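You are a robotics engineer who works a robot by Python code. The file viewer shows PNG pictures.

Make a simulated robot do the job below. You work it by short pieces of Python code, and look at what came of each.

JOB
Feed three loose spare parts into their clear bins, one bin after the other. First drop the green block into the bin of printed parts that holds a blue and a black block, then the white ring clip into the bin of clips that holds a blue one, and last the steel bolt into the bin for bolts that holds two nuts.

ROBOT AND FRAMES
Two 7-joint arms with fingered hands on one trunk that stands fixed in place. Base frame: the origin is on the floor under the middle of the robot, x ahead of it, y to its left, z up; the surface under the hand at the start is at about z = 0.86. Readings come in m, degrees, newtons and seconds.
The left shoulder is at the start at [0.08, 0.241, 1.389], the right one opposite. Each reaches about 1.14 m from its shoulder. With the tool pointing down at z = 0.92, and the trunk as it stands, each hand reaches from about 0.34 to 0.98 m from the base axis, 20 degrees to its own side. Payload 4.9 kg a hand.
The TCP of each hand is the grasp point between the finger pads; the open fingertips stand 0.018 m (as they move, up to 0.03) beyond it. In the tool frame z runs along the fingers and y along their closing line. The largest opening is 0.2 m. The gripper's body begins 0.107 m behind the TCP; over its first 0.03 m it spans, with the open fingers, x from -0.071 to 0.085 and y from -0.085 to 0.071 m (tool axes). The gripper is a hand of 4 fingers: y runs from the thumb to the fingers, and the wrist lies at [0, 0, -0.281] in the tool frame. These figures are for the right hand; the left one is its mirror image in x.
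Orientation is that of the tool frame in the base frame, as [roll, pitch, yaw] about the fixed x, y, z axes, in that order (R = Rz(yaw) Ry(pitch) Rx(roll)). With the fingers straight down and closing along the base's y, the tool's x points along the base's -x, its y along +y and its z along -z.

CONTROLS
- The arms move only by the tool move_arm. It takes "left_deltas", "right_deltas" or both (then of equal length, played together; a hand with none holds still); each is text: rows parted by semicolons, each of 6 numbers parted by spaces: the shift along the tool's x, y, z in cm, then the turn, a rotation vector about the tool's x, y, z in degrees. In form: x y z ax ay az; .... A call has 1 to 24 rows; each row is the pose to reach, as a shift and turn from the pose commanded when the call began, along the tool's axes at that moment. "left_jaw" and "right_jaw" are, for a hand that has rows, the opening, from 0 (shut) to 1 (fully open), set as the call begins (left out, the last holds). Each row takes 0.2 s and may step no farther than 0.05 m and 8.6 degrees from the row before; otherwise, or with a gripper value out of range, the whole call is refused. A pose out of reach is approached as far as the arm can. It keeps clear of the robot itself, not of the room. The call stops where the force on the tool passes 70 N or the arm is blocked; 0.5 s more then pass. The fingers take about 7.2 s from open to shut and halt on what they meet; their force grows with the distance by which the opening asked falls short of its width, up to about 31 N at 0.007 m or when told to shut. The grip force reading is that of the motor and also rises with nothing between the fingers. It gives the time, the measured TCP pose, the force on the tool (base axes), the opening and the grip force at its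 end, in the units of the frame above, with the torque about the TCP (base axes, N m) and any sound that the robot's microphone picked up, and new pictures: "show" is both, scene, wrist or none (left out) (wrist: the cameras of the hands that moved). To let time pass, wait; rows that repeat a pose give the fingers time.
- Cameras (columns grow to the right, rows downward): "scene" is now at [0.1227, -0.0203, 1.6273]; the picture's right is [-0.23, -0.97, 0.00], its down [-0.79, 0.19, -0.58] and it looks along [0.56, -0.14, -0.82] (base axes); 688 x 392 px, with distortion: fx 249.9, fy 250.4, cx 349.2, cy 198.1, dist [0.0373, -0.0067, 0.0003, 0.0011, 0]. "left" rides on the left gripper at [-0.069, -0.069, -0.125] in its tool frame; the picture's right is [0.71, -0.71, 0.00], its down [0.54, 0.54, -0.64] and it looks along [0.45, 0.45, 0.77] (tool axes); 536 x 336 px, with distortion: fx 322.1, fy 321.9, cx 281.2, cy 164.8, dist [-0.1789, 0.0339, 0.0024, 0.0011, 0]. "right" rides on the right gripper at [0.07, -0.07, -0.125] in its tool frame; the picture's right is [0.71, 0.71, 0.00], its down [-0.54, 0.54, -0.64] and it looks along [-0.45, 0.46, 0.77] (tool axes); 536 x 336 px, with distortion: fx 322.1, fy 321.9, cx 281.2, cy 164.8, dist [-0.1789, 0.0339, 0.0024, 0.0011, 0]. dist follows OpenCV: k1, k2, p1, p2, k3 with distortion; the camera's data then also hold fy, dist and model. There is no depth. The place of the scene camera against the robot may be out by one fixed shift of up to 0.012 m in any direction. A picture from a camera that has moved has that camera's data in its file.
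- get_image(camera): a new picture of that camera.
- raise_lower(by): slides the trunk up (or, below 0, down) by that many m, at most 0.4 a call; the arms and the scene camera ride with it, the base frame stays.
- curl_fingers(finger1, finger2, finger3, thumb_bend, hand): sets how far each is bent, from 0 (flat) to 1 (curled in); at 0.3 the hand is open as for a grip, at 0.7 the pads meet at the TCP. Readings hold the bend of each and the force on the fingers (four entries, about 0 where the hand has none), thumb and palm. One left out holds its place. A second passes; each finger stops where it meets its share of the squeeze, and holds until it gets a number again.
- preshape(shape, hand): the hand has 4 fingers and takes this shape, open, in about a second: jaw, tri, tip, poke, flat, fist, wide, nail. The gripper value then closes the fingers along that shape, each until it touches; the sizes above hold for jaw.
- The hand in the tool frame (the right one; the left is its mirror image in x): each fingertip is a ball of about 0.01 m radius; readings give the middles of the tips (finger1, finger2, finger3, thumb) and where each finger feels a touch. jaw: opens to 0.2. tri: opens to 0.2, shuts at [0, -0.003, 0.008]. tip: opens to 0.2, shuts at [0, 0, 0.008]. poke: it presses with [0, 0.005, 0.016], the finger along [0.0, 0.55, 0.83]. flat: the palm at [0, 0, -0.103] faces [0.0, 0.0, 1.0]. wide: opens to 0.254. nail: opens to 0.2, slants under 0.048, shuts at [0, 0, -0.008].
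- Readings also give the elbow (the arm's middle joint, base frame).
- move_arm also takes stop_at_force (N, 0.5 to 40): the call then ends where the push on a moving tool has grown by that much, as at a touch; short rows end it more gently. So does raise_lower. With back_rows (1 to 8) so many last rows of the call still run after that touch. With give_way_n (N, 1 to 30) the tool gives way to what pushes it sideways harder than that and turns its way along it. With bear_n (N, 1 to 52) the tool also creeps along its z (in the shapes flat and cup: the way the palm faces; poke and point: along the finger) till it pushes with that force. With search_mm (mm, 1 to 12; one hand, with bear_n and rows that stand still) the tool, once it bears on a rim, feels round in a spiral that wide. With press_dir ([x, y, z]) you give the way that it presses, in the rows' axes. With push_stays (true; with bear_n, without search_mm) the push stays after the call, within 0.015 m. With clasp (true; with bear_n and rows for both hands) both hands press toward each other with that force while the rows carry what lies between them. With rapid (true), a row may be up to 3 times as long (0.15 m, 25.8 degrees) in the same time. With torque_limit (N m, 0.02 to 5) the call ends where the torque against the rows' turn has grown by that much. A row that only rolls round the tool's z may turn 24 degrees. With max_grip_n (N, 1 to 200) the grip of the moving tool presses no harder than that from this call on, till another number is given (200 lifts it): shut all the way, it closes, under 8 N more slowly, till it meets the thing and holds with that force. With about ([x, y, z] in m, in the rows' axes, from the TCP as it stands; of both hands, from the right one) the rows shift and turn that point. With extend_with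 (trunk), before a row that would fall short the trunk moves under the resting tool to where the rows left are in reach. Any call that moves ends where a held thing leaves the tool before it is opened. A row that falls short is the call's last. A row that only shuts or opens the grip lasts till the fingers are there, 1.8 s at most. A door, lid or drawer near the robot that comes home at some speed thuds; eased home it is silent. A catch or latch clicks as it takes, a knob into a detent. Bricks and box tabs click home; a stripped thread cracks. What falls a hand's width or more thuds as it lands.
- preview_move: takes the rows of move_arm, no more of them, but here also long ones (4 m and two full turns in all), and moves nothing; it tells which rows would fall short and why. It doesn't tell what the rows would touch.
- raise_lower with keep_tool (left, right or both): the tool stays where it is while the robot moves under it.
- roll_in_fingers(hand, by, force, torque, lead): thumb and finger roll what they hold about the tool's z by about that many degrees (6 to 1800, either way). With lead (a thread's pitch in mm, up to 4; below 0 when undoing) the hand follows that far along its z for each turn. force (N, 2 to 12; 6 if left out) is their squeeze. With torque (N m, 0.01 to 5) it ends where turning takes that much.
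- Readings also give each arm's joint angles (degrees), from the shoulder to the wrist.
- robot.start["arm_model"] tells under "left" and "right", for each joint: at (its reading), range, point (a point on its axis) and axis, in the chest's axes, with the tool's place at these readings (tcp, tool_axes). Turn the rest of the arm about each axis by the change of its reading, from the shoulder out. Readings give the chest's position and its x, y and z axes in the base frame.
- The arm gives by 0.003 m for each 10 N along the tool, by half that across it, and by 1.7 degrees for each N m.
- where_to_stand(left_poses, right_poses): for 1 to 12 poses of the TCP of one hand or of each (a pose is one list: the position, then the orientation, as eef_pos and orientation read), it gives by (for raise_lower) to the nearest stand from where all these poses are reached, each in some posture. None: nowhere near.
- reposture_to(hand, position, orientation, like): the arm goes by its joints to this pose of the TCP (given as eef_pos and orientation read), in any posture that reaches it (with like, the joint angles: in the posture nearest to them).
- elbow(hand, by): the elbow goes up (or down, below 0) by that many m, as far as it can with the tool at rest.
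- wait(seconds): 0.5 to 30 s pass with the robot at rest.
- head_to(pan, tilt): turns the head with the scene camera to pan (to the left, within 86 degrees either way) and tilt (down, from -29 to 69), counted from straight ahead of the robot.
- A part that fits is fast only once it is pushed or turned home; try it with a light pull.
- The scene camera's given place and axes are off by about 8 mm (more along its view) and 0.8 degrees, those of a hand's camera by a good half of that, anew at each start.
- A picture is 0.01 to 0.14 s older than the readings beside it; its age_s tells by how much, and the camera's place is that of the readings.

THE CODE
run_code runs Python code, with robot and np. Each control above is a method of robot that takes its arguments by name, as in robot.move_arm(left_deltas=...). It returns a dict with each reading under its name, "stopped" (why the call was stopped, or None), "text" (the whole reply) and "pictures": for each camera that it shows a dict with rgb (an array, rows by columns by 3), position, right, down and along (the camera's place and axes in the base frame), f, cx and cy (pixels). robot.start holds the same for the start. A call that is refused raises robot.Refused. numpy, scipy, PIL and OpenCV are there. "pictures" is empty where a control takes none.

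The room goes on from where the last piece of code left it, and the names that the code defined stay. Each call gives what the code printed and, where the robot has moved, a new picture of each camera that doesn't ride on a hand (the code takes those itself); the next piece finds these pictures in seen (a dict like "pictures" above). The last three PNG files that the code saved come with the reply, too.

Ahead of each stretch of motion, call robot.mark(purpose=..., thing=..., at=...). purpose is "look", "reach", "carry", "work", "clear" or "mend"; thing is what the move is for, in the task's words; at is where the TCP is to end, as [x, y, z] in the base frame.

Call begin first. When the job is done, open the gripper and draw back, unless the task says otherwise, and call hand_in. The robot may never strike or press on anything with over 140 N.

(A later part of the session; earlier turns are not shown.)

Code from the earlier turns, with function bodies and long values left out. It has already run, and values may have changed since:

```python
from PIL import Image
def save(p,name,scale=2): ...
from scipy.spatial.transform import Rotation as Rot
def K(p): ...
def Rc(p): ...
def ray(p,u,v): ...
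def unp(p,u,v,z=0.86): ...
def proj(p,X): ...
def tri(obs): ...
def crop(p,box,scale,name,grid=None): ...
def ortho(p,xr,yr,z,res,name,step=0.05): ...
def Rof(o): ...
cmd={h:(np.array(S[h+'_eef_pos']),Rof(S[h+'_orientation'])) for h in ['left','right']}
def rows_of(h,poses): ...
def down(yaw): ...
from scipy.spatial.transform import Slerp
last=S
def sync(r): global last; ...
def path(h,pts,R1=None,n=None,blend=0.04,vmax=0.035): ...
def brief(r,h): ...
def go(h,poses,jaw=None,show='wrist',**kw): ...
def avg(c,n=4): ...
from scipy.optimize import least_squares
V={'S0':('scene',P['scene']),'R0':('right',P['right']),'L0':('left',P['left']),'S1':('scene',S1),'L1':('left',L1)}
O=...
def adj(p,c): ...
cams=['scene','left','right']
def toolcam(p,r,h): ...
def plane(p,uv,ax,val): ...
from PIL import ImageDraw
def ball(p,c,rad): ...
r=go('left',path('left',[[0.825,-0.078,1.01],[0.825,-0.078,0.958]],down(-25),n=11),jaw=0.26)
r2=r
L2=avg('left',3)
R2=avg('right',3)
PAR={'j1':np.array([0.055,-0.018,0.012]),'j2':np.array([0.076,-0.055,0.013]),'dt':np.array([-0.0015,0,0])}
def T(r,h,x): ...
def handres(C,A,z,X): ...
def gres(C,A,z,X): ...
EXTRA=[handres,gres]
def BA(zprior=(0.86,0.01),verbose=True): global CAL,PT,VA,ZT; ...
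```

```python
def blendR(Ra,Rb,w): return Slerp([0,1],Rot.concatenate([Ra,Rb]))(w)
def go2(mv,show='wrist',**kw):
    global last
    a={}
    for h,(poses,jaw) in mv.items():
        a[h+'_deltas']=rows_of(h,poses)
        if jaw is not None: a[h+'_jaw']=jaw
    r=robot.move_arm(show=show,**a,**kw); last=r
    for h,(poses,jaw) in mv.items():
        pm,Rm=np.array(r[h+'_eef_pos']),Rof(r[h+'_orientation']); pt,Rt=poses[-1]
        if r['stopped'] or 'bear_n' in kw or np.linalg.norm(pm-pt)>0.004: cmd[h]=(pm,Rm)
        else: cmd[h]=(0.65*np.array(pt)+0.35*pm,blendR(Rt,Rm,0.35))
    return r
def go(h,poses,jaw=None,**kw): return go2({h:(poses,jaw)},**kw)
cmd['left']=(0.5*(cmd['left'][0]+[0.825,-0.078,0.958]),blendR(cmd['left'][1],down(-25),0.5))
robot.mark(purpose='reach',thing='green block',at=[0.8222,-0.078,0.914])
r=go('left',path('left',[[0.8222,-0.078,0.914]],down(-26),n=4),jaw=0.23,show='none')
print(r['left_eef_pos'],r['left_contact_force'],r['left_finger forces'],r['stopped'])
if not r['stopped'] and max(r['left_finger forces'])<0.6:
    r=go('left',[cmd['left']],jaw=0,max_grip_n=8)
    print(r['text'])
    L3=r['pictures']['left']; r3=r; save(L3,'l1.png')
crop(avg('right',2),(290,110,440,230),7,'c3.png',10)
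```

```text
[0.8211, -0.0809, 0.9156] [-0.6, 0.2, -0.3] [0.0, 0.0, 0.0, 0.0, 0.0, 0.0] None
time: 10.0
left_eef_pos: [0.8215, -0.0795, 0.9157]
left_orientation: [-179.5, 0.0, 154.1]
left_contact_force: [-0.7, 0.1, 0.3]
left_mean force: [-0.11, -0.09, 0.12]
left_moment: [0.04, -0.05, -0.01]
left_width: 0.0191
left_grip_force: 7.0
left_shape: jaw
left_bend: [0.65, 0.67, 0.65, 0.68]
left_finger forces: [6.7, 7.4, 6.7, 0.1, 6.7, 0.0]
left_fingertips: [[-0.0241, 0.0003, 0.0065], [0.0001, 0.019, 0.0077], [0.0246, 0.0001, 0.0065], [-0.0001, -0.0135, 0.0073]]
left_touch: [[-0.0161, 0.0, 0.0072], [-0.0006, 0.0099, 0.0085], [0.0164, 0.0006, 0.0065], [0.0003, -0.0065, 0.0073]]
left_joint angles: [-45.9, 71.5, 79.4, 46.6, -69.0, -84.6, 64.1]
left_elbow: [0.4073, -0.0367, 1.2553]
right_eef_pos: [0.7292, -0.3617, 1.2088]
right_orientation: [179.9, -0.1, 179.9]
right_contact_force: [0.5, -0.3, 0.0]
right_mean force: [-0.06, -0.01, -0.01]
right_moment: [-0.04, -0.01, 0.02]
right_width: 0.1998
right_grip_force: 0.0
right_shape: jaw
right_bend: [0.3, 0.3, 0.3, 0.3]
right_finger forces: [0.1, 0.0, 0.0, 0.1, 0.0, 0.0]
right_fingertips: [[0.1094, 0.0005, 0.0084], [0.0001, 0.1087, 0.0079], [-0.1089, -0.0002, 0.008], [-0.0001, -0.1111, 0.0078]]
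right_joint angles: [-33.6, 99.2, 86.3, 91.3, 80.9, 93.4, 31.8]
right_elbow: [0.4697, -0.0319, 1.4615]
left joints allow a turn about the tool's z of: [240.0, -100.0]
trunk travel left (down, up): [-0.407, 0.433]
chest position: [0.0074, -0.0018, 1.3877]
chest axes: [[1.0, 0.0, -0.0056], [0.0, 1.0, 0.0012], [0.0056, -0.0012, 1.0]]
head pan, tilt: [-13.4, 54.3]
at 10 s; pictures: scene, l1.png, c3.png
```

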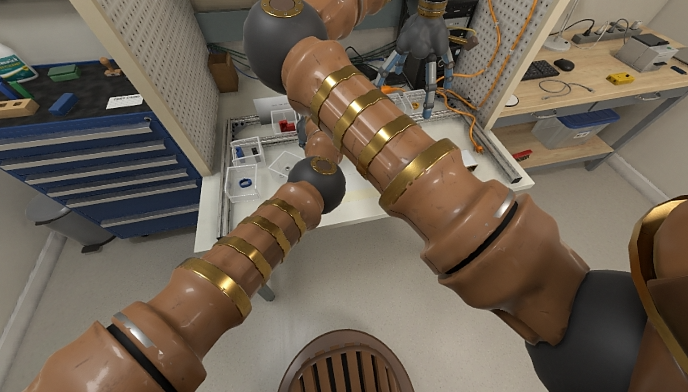

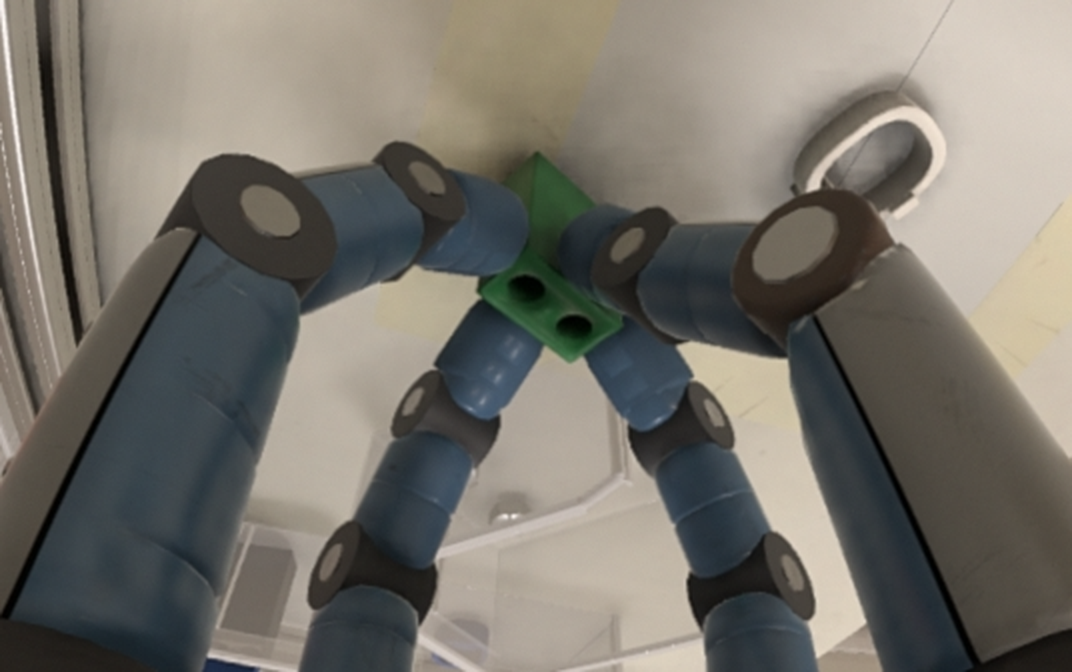

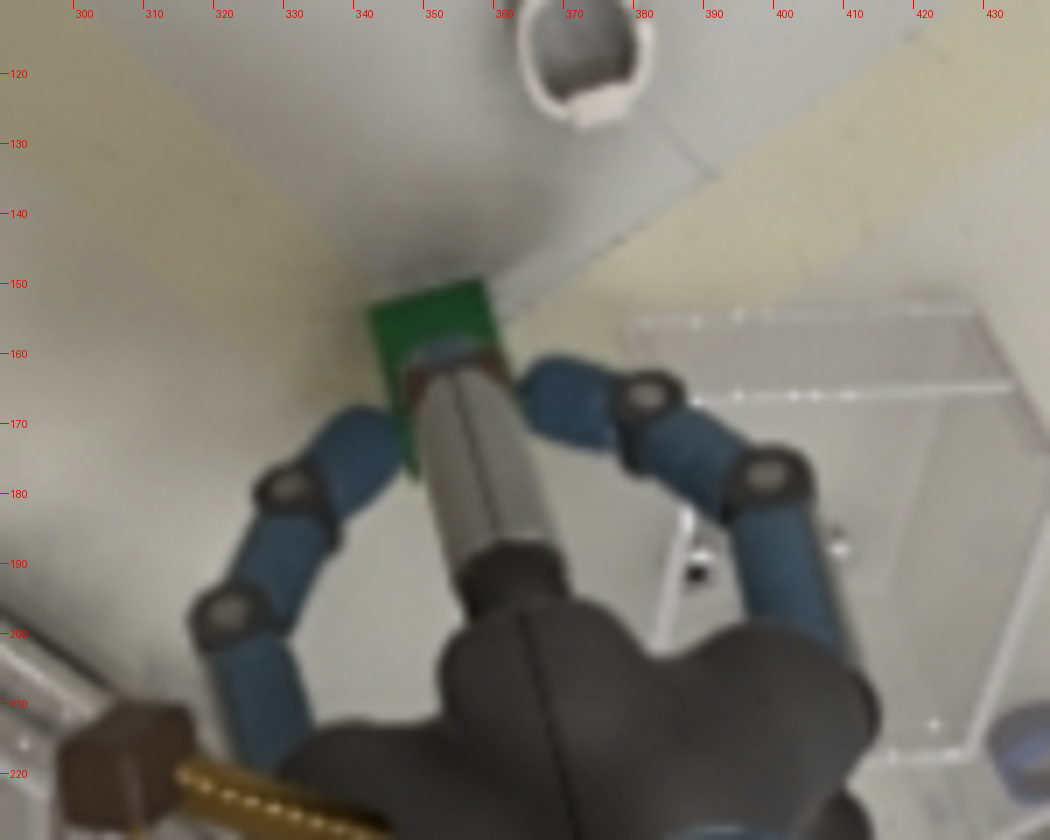

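```python
def boxc(x,sx,sy,t,z0): return np.array([x[0],x[1],z0])+Rot.from_euler('z',x[2],degrees=True).apply([sx*x[3]/2,sy*x[4]/2,t*x[5]])
def fitbox(obs,x0,z0):
    def f(x): return np.r_[np.concatenate([(proj(VA[v],boxc(x,*k,z0))[0]-uv) for v,k,uv in obs]),(x[3:]-np.array(x0[3:]))/0.004]
    s=least_squares(f,x0); print(s.x,np.round(s.fun,1)); return s.x
zf=ZT+0.003
bk=fitbox([('L2',(1,-1,0),(130.5,234.5)),('L2',(-1,-1,0),(156.5,238)),('L2',(-1,1,0),(158,247)),('S1',(-1,1,0),(256.3,162)),('S1',(-1,-1,0),(260.5,161)),('S1',(1,1,1),(250.8,147.5)),('S1',(1,-1,1),(255.2,146.8)),('L1',(1,-1,1),(143,52))],[0.905,0.16,0,0.031,0.017,0.052],zf)
bl=fitbox([('L2',(1,-1,1),(104.5,298)),('L2',(-1,-1,1),(132.5,304.5)),('L2',(1,1,1),(103.5,304.5)),('L2',(-1,1,1),(133,311)),('S1',(-1,1,0),(240.2,162.3)),('S1',(-1,-1,0),(244.8,162)),('S1',(1,1,1),(235.2,146.4)),('S1',(1,-1,1),(240,146))],[0.917,0.22,0,0.031,0.017,0.052],zf)
s=VA['S1']
rimB=np.array([unp(s,*uv,z) for uv,z in [((257.3,136.2),0.9325),((260,153.8),0.9325),((232,160.5),0.926),((230.5,142.2),0.929)]]); print(rimB,rimB.mean(0))
for b in (bk,bl): print([boxc(b,sx,sy,1,zf) for sx,sy in [(1,1),(1,-1),(-1,-1),(-1,1)]])
print('wall',[unp(VA['L1'],*uv,ZT) for uv in [(163,159),(150,156),(118,144)]],unp(VA['S1'],212,174,ZT))
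pc=path('left',[[0.822,-0.079,1.035],[0.908,0.19,1.035],[0.908,0.19,0.995]],down(0),blend=0.05,n=18)
print(np.array([p for p,_ in pc]))
print(robot.preview_move(left_deltas=rows_of('left',pc+[([0.908,0.19,0.93],down(0))]))['text'])
```

```text
[0.9013 0.1577 7.4351 0.0298 0.0179 0.0486] [ 0.2 -1.3  0.4 -0.1 -0.5  0.3  0.2  0.4  0.5  0.2  0.8  1.1  1.   0.7
 -0.8  1.2 -0.3  0.2 -0.9]
[ 0.9137  0.2188 -0.0395  0.0337  0.0176  0.0541] [-0.8 -0.3  0.1  0.5  0.9 -0.3 -0.6  0.1  0.   0.6  0.   0.2  0.2  0.7
  0.1  0.4  0.7  0.1  0.5]
[[0.9614 0.1402 0.9325]
 [0.8603 0.1341 0.9325]
 [0.8548 0.2371 0.926 ]
 [0.9529 0.2432 0.929 ]] [0.9074 0.1886 0.93  ]
[array([0.9149, 0.1685, 0.9154]), array([0.9173, 0.1508, 0.9154]), array([0.8877, 0.1469, 0.9154]), array([0.8854, 0.1647, 0.9154])]
[array([0.9305, 0.2275, 0.9209]), array([0.9305, 0.21  , 0.9209]), array([0.8968, 0.21  , 0.9209]), array([0.8968, 0.2276, 0.9209])]
wall [array([0.8613, 0.3355, 0.8638]), array([0.8819, 0.3391, 0.8638]), array([0.9343, 0.3388, 0.8638])] [0.8641 0.3333 0.8638]
[[ 0.8217 -0.0792  0.9186]
 [ 0.8217 -0.0792  0.9291]
 [ 0.8218 -0.0791  0.9455]
 [ 0.8218 -0.0791  0.967 ]
 [ 0.822  -0.0787  0.9928]
 [ 0.825  -0.0694  1.0197]
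 [ 0.8334 -0.0433  1.0341]
 [ 0.8436 -0.0116  1.035 ]
 [ 0.854   0.0211  1.035 ]
 [ 0.8644  0.0537  1.035 ]
 [ 0.8746  0.0855  1.035 ]
 [ 0.8842  0.1156  1.035 ]
 [ 0.8931  0.1434  1.035 ]
 [ 0.9009  0.1678  1.0329]
 [ 0.9068  0.1863  1.0245]
 [ 0.908   0.19    1.0091]
 [ 0.908   0.19    0.9987]
 [ 0.908   0.19    0.995 ]]
every row is in reach
left fingertips at the last pose, as now bent (base frame): [[0.931, 0.189, 0.924], [0.908, 0.208, 0.923], [0.885, 0.189, 0.924], [0.908, 0.175, 0.923]]
at 10 s; pictures: scene
```

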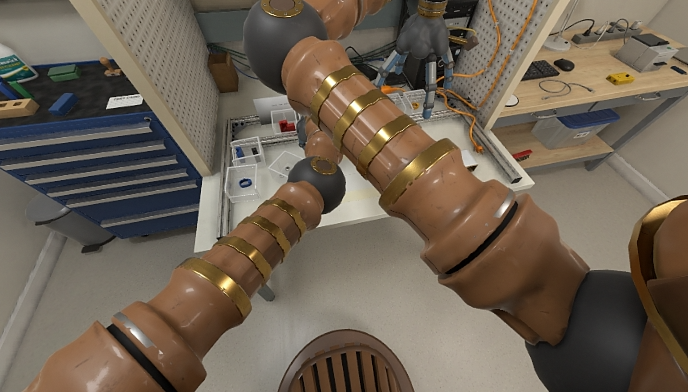

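```python
robot.mark(purpose='carry',thing='green block',at=[0.9075,0.187,0.938])
r=go('left',path('left',[[0.822,-0.079,1.03],[0.9075,0.187,1.03],[0.9075,0.187,0.99]],down(4),blend=0.05,n=16))
brief(r,'left'); r4=r
L4=avg('left',3); save(L4,'l1.png')
S4=avg('scene',3); crop(S4,(190,70,330,220),7,'c1.png',10)
```

```text
t 14.3 stopped None
  left eef_pos [0.9089, 0.1869, 0.9915]
  left orientation [179.7, 0.0, -176.3]
  left contact_force [0.4, 0.0, 0.2]
  left width 0.019
  left grip_force 8.7
  left bend [0.65, 0.67, 0.65, 0.68]
  left finger forces [6.9, 8.7, 6.8, 0.0, 6.2, 0.0]
  left fingertips [[-0.0241, 0.0003, 0.0065], [0.0001, 0.019, 0.0077], [0.0246, 0.0001, 0.0065], [-0.0001, -0.0147, 0.007]]
  left joint angles [-24.4, 77.0, 77.4, 43.5, -72.1, -88.5, 76.0]
  left elbow [0.4964, 0.097, 1.2967]
at 14 s; pictures: scene, l1.png, c1.png
```

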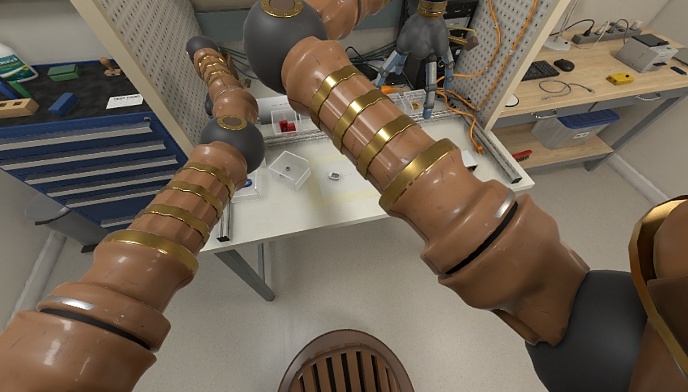

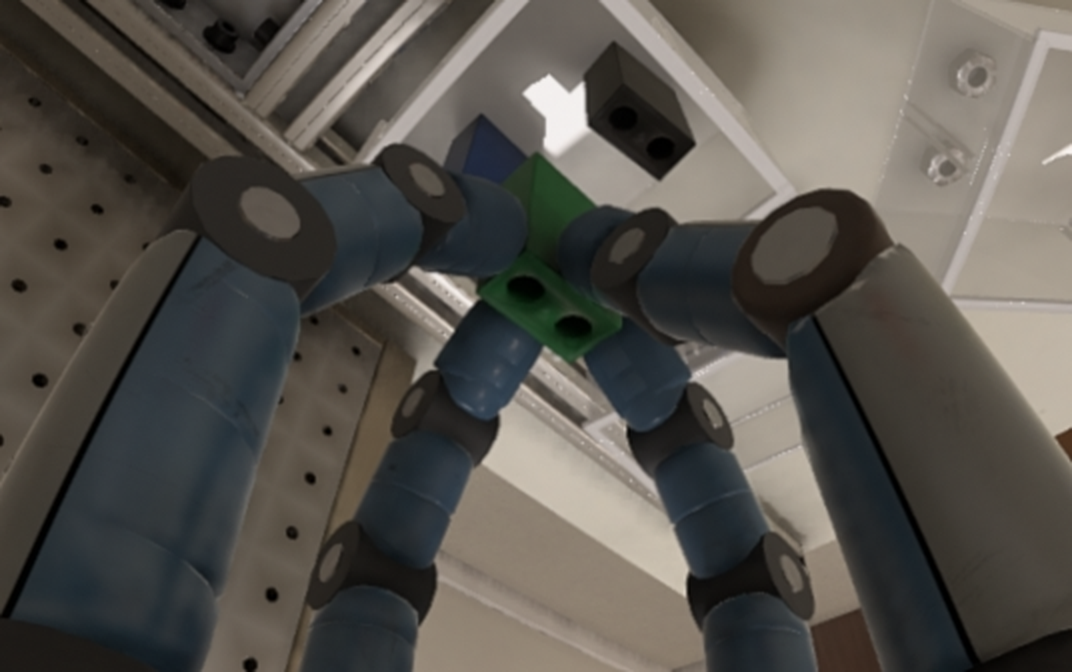

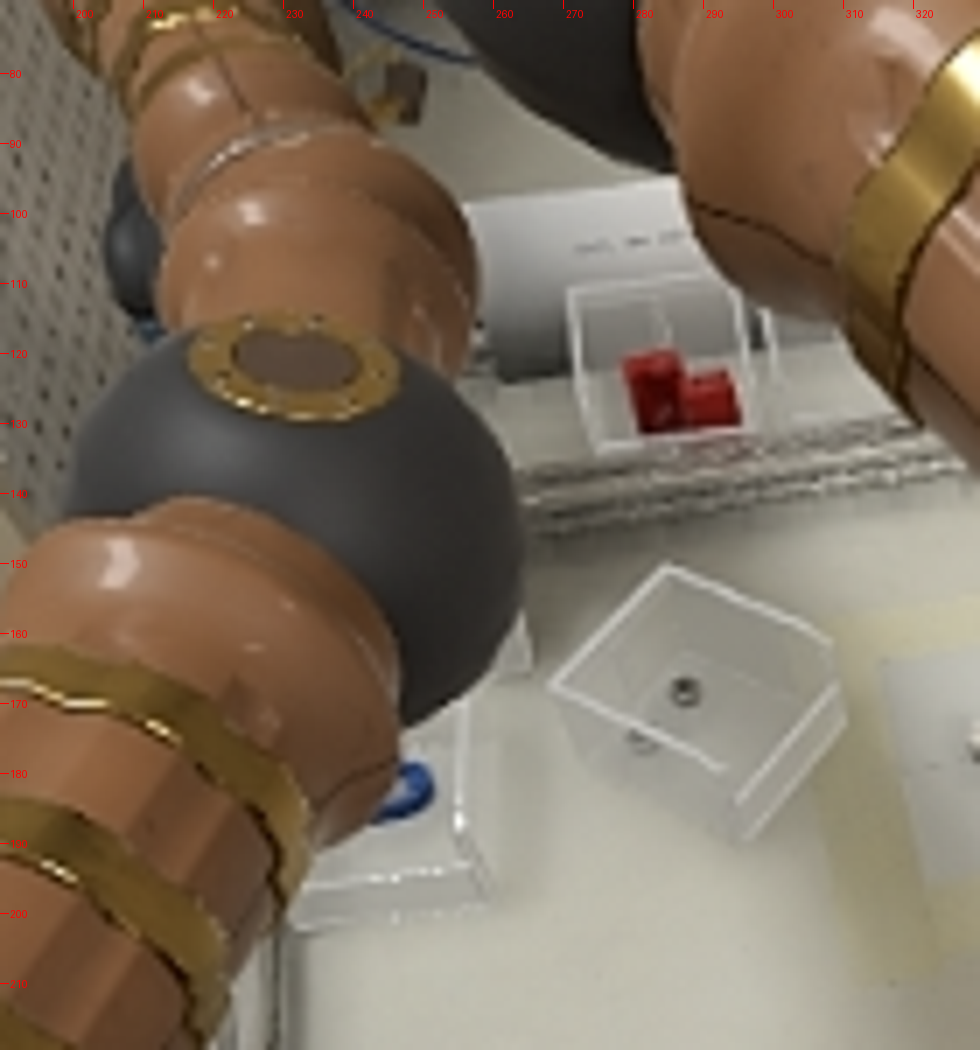

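```python
VA['L4']=adj(L4,CAL['left']); p=VA['L4']
im=crop(L4,(170,0,420,190),5,'c1.png',10); d=ImageDraw.Draw(im)
def dl(p,pts,col,o=(170,0),s=5): d.line([tuple((q-o+.5)*s) for q in proj(p,np.array(pts))],fill=col)
cs=[(1,1),(1,-1),(-1,-1),(-1,1),(1,1)]
for b in (bk,bl):
    for t in (0,1): dl(p,[boxc(b,sx,sy,t,zf) for sx,sy in cs],'yellow')
dl(p,[a+(b-a)*t for a,b in zip(rimB,np.roll(rimB,-1,0)) for t in np.linspace(0,1,8)],'red')
im.save('c1.png')
print([unp(p,*uv,0.9154) for uv in [(309,40),(293.5,61),(329.5,90),(348,71)]], unp(p,307,20,zf),unp(p,240.5,56.5,zf),unp(p,394,96,0.9325))
```

```text
[array([0.92  , 0.1541, 0.9154]), array([0.9156, 0.1701, 0.9154]), array([0.8841, 0.1649, 0.9154]), array([0.8875, 0.1474, 0.9154])] [0.9185 0.153  0.8668] [0.9303 0.2106 0.8668] [0.8629 0.1321 0.9325]
at 14 s; pictures: c1.png
```

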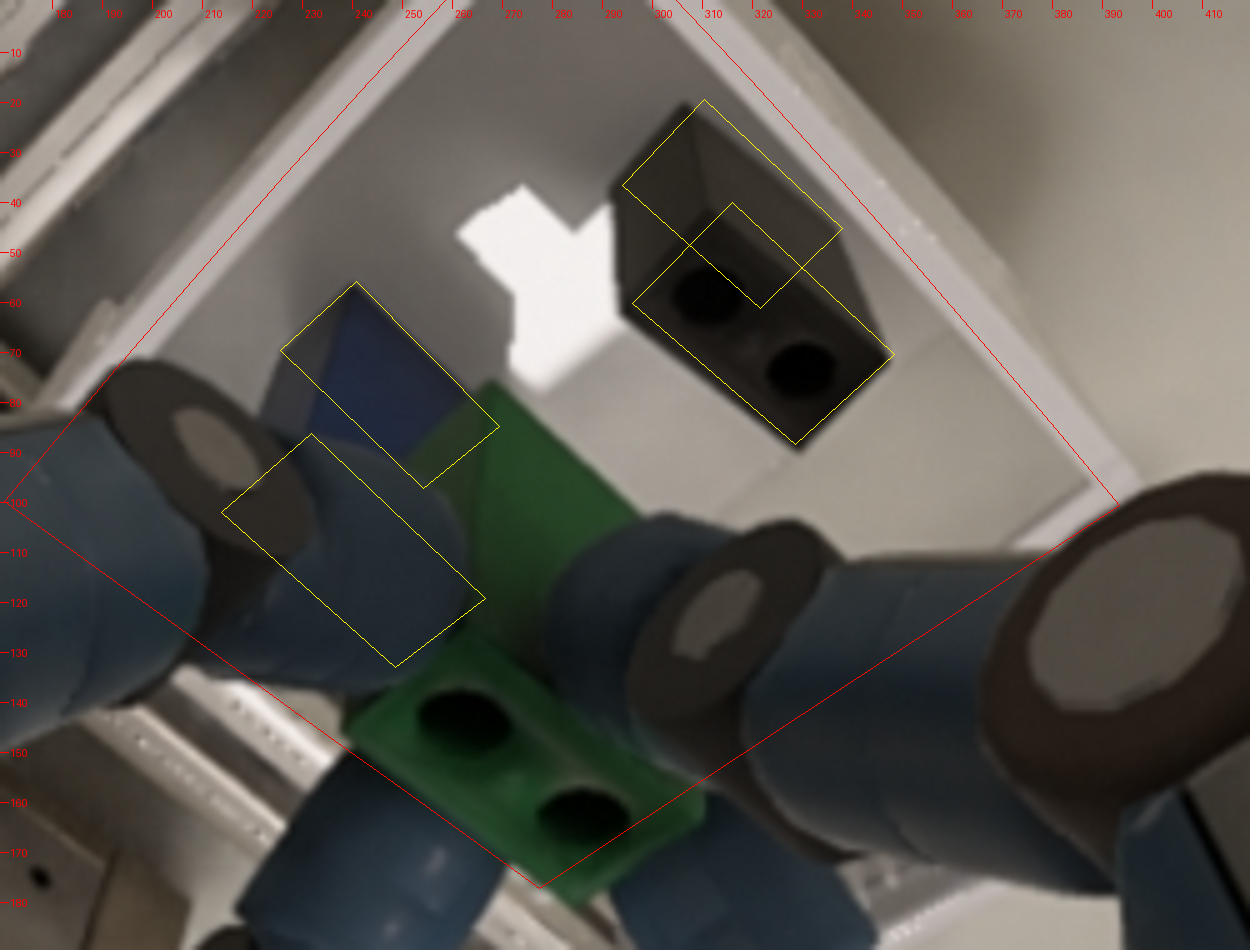

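```python
robot.mark(purpose='carry',thing='green block',at=[0.908,0.1875,0.942])
r=go('left',path('left',[[0.908,0.1875,0.942]],down(4),n=5),show='none')
print(r['left_eef_pos'],r['left_contact_force'],r['left_finger forces'],r['stopped'])
if not r['stopped'] and np.linalg.norm(r['left_contact_force'])<2.5:
    robot.mark(purpose='clear',thing='green block',at=[0.908,0.1875,0.942])
    r=go('left',[cmd['left']],jaw=0.2)
    print(r['text'])
    L5=r['pictures']['left']; r5=r; save(L5,'l1.png')
```

```text
[0.9088, 0.1884, 0.943] [1.2, 0.7, -0.5] [6.9, 8.8, 6.9, 0.0, 6.3, 0.0] None
time: 17.1
left_eef_pos: [0.9088, 0.1883, 0.9432]
left_orientation: [-179.9, -0.1, -176.2]
left_contact_force: [-1.0, 0.2, -0.1]
left_mean force: [0.03, -0.01, 0.06]
left_moment: [-0.01, 0.01, -0.04]
left_width: 0.0413
left_grip_force: 0.0
left_shape: jaw
left_bend: [0.62, 0.62, 0.62, 0.62]
left_finger forces: [0.0, 0.0, 0.0, 0.0, 0.0, 0.1]
left_fingertips: [[-0.0317, 0.0, 0.0078], [0.0001, 0.0287, 0.0072], [0.0318, -0.0001, 0.0081], [0.0004, -0.029, 0.0079]]
left_joint angles: [-22.5, 75.1, 80.1, 39.1, -72.7, -84.4, 77.6]
left_elbow: [0.4944, 0.111, 1.2842]
right_eef_pos: [0.7294, -0.3593, 1.2088]
right_orientation: [-180.0, -0.1, 179.9]
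right_contact_force: [0.5, -0.5, 0.9]
right_mean force: [0.04, -0.04, -0.04]
right_moment: [-0.01, 0.01, 0.01]
right_width: 0.1998
right_grip_force: 0.0
right_shape: jaw
right_bend: [0.3, 0.3, 0.3, 0.3]
right_finger forces: [0.0, 0.1, 0.1, 0.0, 0.0, 0.0]
right_fingertips: [[0.1094, 0.0005, 0.0084], [0.0001, 0.1087, 0.0079], [-0.1089, -0.0002, 0.008], [-0.0001, -0.1111, 0.0078]]
right_joint angles: [-33.7, 99.3, 86.2, 91.4, 80.8, 93.4, 31.7]
right_elbow: [0.4704, -0.0308, 1.4625]
left joints allow a turn about the tool's z of: [250.0, -90.0]
trunk travel left (down, up): [-0.407, 0.433]
chest position: [0.0088, -0.0004, 1.3887]
chest axes: [[1.0, 0.0, -0.0061], [0.0, 1.0, 0.0002], [0.0061, -0.0002, 1.0]]
head pan, tilt: [-13.4, 54.3]
at 17 s; pictures: scene, l1.png
```

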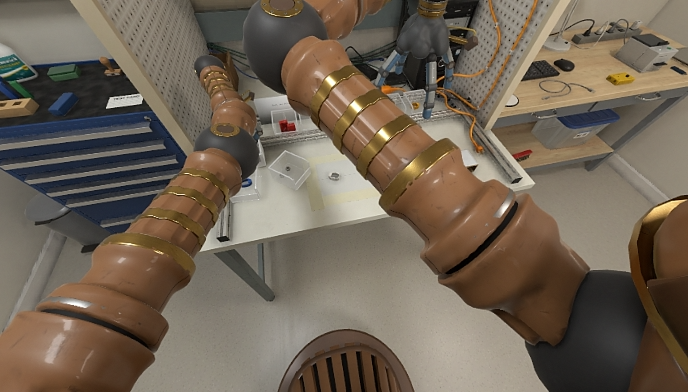

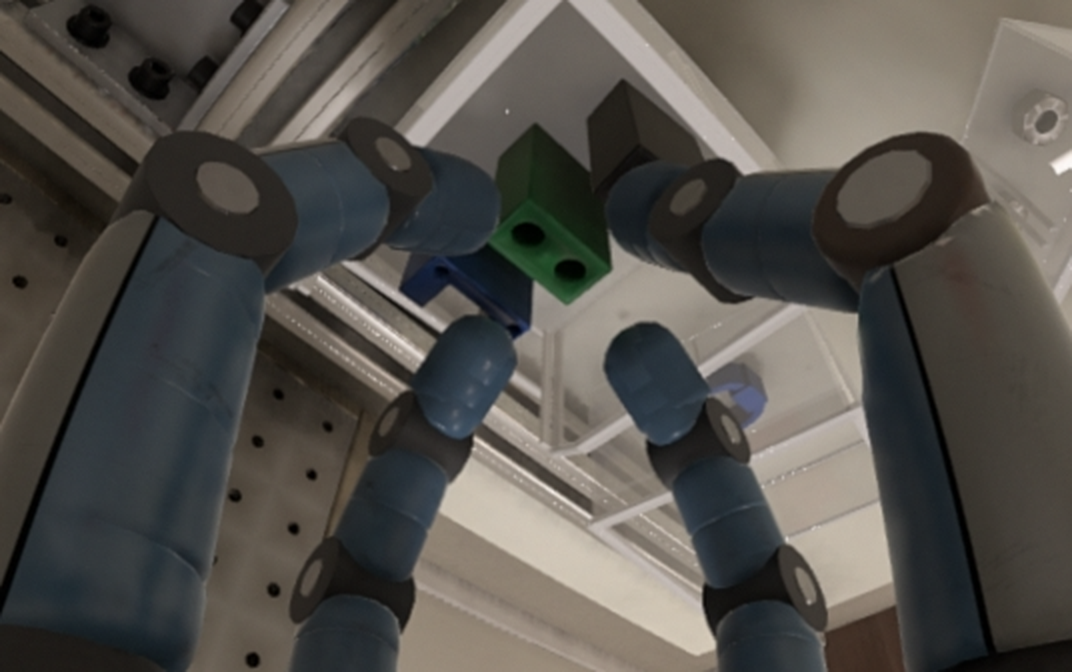

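```python
VA['L3']=adj(L3,CAL['left'])
crop(L3,(385,30,490,125),10,'c1.png',10)
ims=[ortho(VA[v],(0.705,0.785),(-0.165,-0.085),z,0.0002,None,0.01) for z in (ZT+0.010,ZT+0.014) for v in ('L2','L3','R0')]
W=Image.new('RGB',(1206,804))
for i,im in enumerate(ims): W.paste(im,(402*(i%3),402*(i//3)))
W.save('o1.png')
```

```text
at 17 s; pictures: c1.png, o1.png
```

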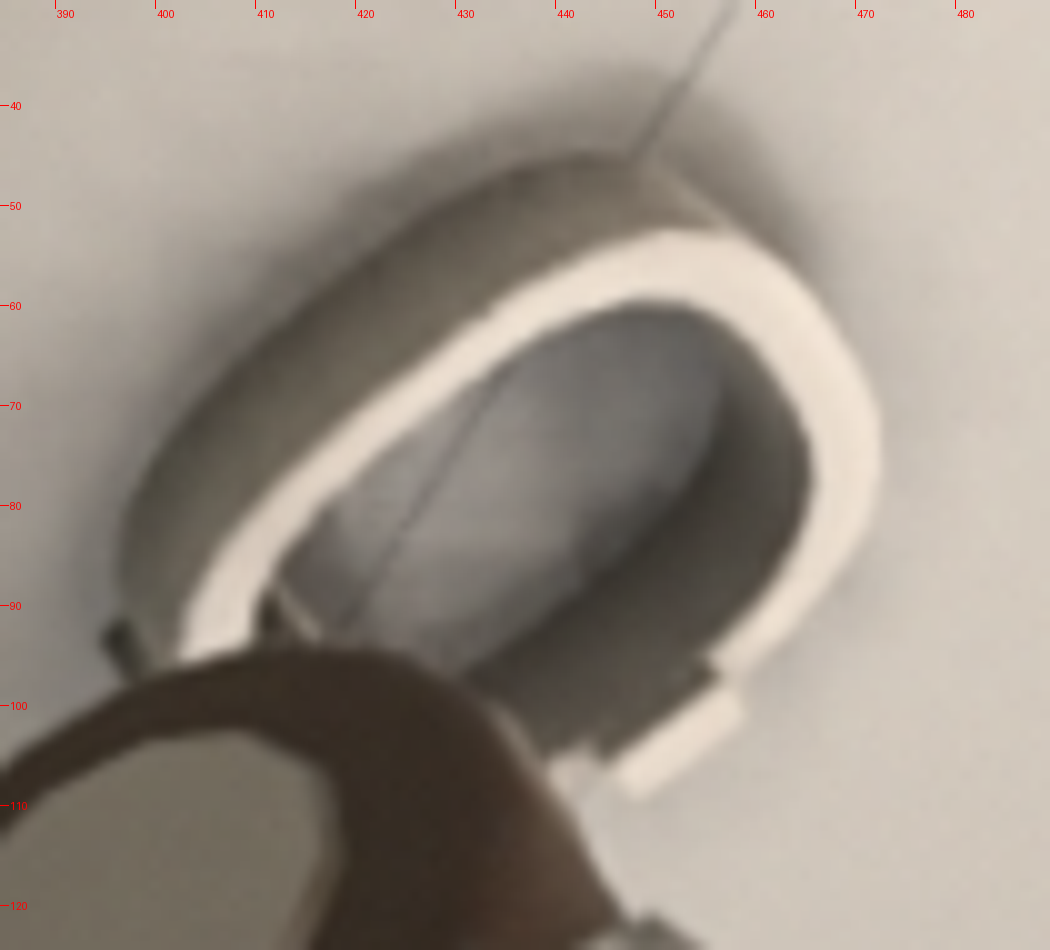

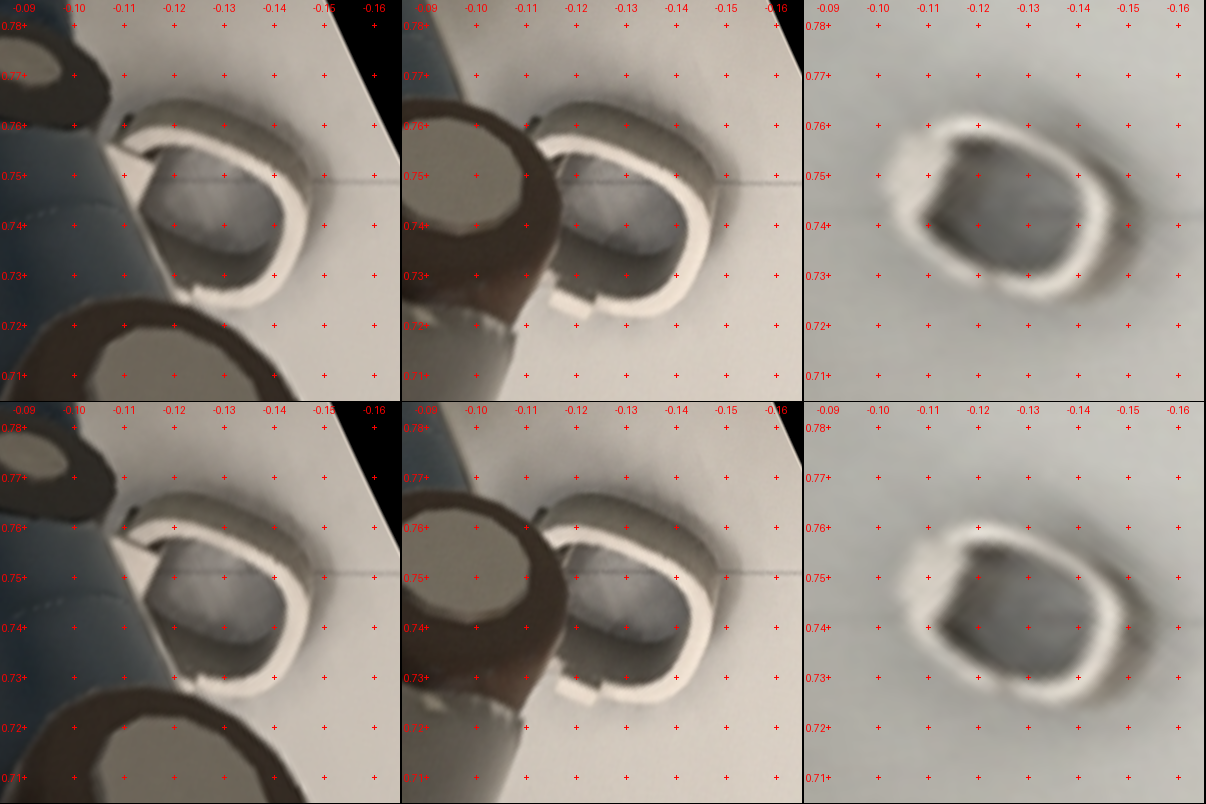

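```python
pc=path('left',[[0.908,0.188,1.0],[0.7435,-0.126,0.995],[0.7435,-0.126,0.925]],down(-25),blend=0.04,n=17)
print(robot.preview_move(left_deltas=rows_of('left',pc+[([0.7435,-0.126,0.88],down(-25))]))['text'])
robot.mark(purpose='reach',thing='white ring clip',at=[0.7435,-0.126,0.883])
r=go('left',pc)
brief(r,'left'); r6=r
L6=avg('left',3); save(L6,'l1.png')
R6=avg('right',3); save(R6,'r1.png')
S6=avg('scene',4); crop(S6,(205,125,325,215),9,'c1.png',10)
```

```text
every row is in reach
left fingertips at the last pose, as now bent (base frame): [[0.772, -0.14, 0.872], [0.756, -0.101, 0.872], [0.715, -0.114, 0.871], [0.731, -0.154, 0.872]]
t 21.4 stopped None
  left eef_pos [0.7451, -0.1279, 0.9246]
  left orientation [179.8, -0.1, 155.3]
  left contact_force [-0.4, 0.1, -0.2]
  left width 0.0405
  left grip_force 0.1
  left bend [0.62, 0.62, 0.62, 0.62]
  left finger forces [0.1, 0.0, 0.0, 0.0, 0.1, 0.0]
  left fingertips [[-0.0289, 0.0006, 0.0084], [-0.0002, 0.03, 0.0074], [0.0306, 0.0, 0.0082], [0.0004, -0.029, 0.0079]]
  left joint angles [-60.4, 69.8, 82.1, 63.9, -68.5, -87.6, 62.9]
  left elbow [0.323, -0.1065, 1.2384]
at 21 s; pictures: scene, l1.png, r1.png, c1.png
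```

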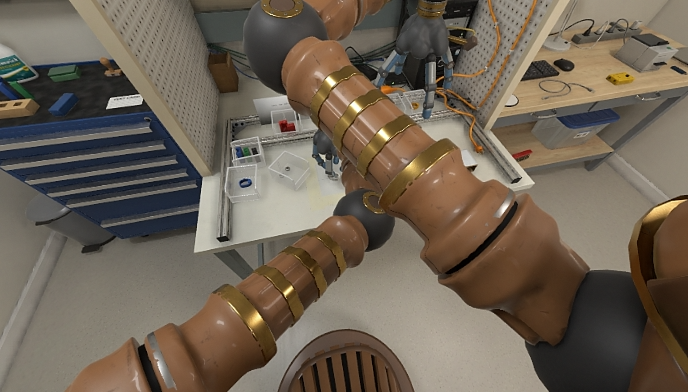

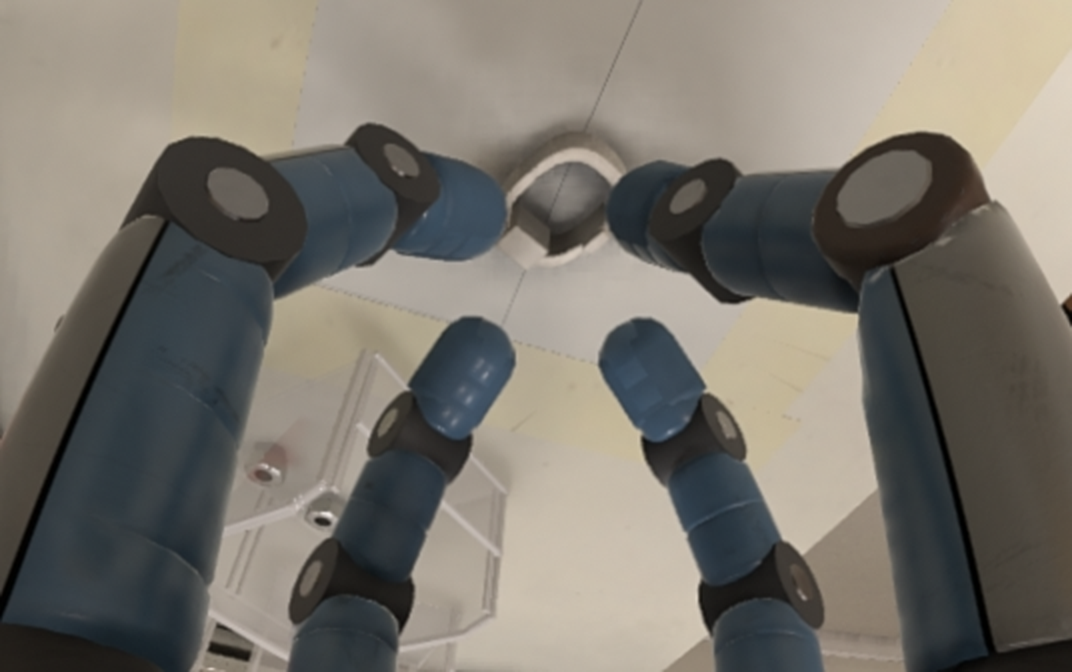

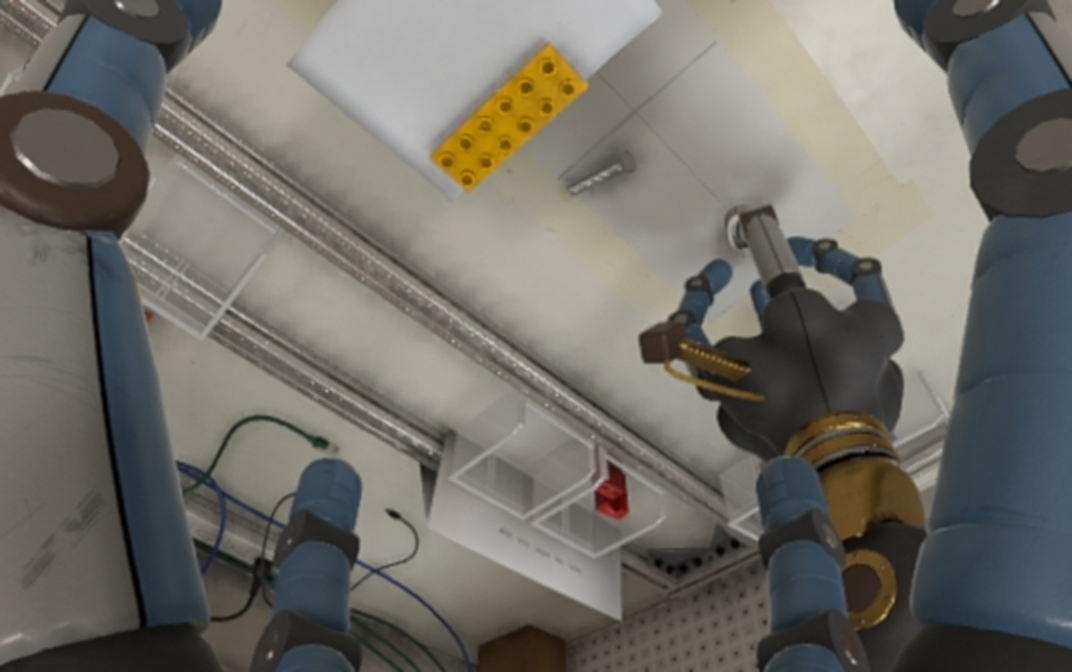

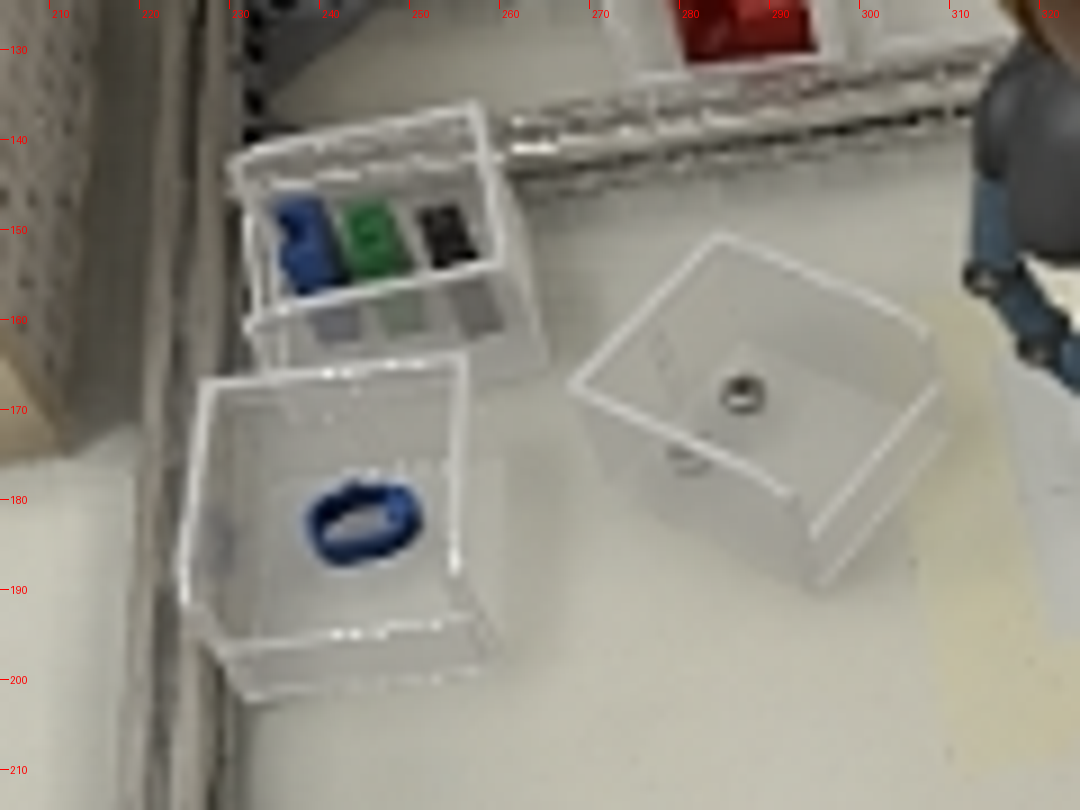

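```python
VA['L6']=adj(L6,CAL['left'])
crop(L6,(235,50,330,145),10,'c1.png',10)
ims=[ortho(VA[v],(0.705,0.785),(-0.165,-0.085),z,0.0002,None,0.01) for z in (ZT,ZT+0.0125) for v in ('L2','L6','R0')]
W=Image.new('RGB',(1206,804))
for i,im in enumerate(ims): W.paste(im,(402*(i%3),402*(i//3)))
W.save('o1.png')
print(cmd['left'][0], r6['chest position'])
```

```text
[ 0.7441 -0.1267  0.9249] [0.0085, -0.0037, 1.3889]
at 21 s; pictures: c1.png, o1.png
```

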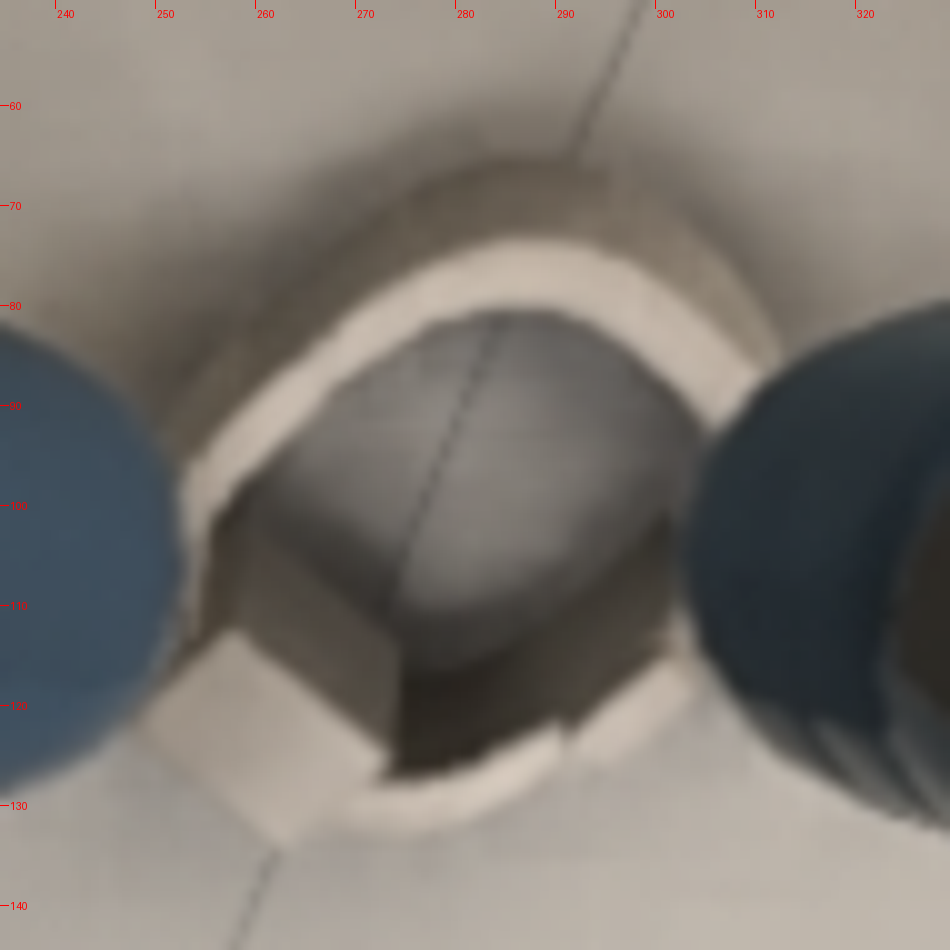

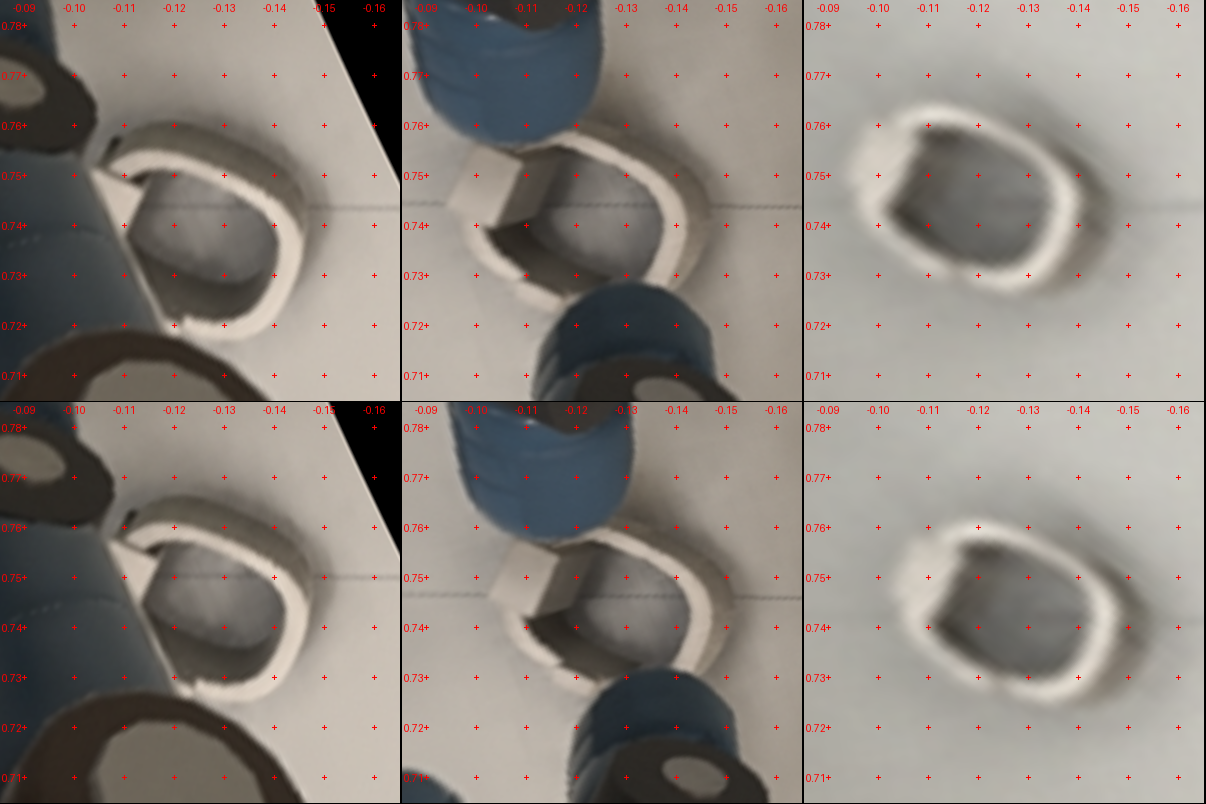

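```python
robot.mark(purpose='reach',thing='white ring clip',at=[0.744,-0.1255,0.882])
r=go('left',path('left',[[0.7435,-0.125,0.882]],down(-25),n=7),jaw=0.29,show='none',stop_at_force=3)
brief(r,'left')
if max(r['left_finger forces'])<0.5:
    r=go('left',[cmd['left']],jaw=0,max_grip_n=6)
    brief(r,'left')
r7=r
L7=avg('left',2); save(L7,'l1.png')
crop(avg('right',2),(300,60,450,180),7,'c3.png',10)
```

```text
t 23.7 stopped None
  left eef_pos [0.7434, -0.1251, 0.8828]
  left orientation [-180.0, 0.0, 155.0]
  left contact_force [-0.2, 0.0, -0.3]
  left width 0.0588
  left grip_force 0.1
  left bend [0.59, 0.58, 0.59, 0.58]
  left finger forces [0.1, 0.0, 0.0, 0.0, 0.2, 0.0]
  left fingertips [[-0.0382, 0.0002, 0.0076], [-0.0002, 0.0394, 0.0076], [0.038, -0.0003, 0.0081], [-0.0003, -0.0389, 0.0079]]
  left joint angles [-59.4, 67.1, 82.7, 61.1, -66.4, -84.7, 63.8]
  left elbow [0.325, -0.0954, 1.2201]
t 25.7 stopped None
  left eef_pos [0.7433, -0.1253, 0.8828]
  left orientation [-180.0, 0.1, 155.0]
  left contact_force [0.0, -0.1, 0.6]
  left width 0.0389
  left grip_force 4.5
  left bend [0.65, 0.62, 0.64, 0.61]
  left finger forces [2.9, 3.1, 3.9, 0.0, 3.6, 0.0]
  left fingertips [[-0.0244, -0.0006, 0.0067], [-0.0006, 0.0285, 0.0082], [0.0242, 0.0007, 0.0076], [0.0003, -0.0311, 0.0079]]
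  left joint angles [-59.4, 67.0, 82.7, 61.1, -66.4, -84.7, 63.8]
  left elbow [0.3258, -0.0934, 1.2176]
at 26 s; pictures: scene, l1.png, c3.png
```

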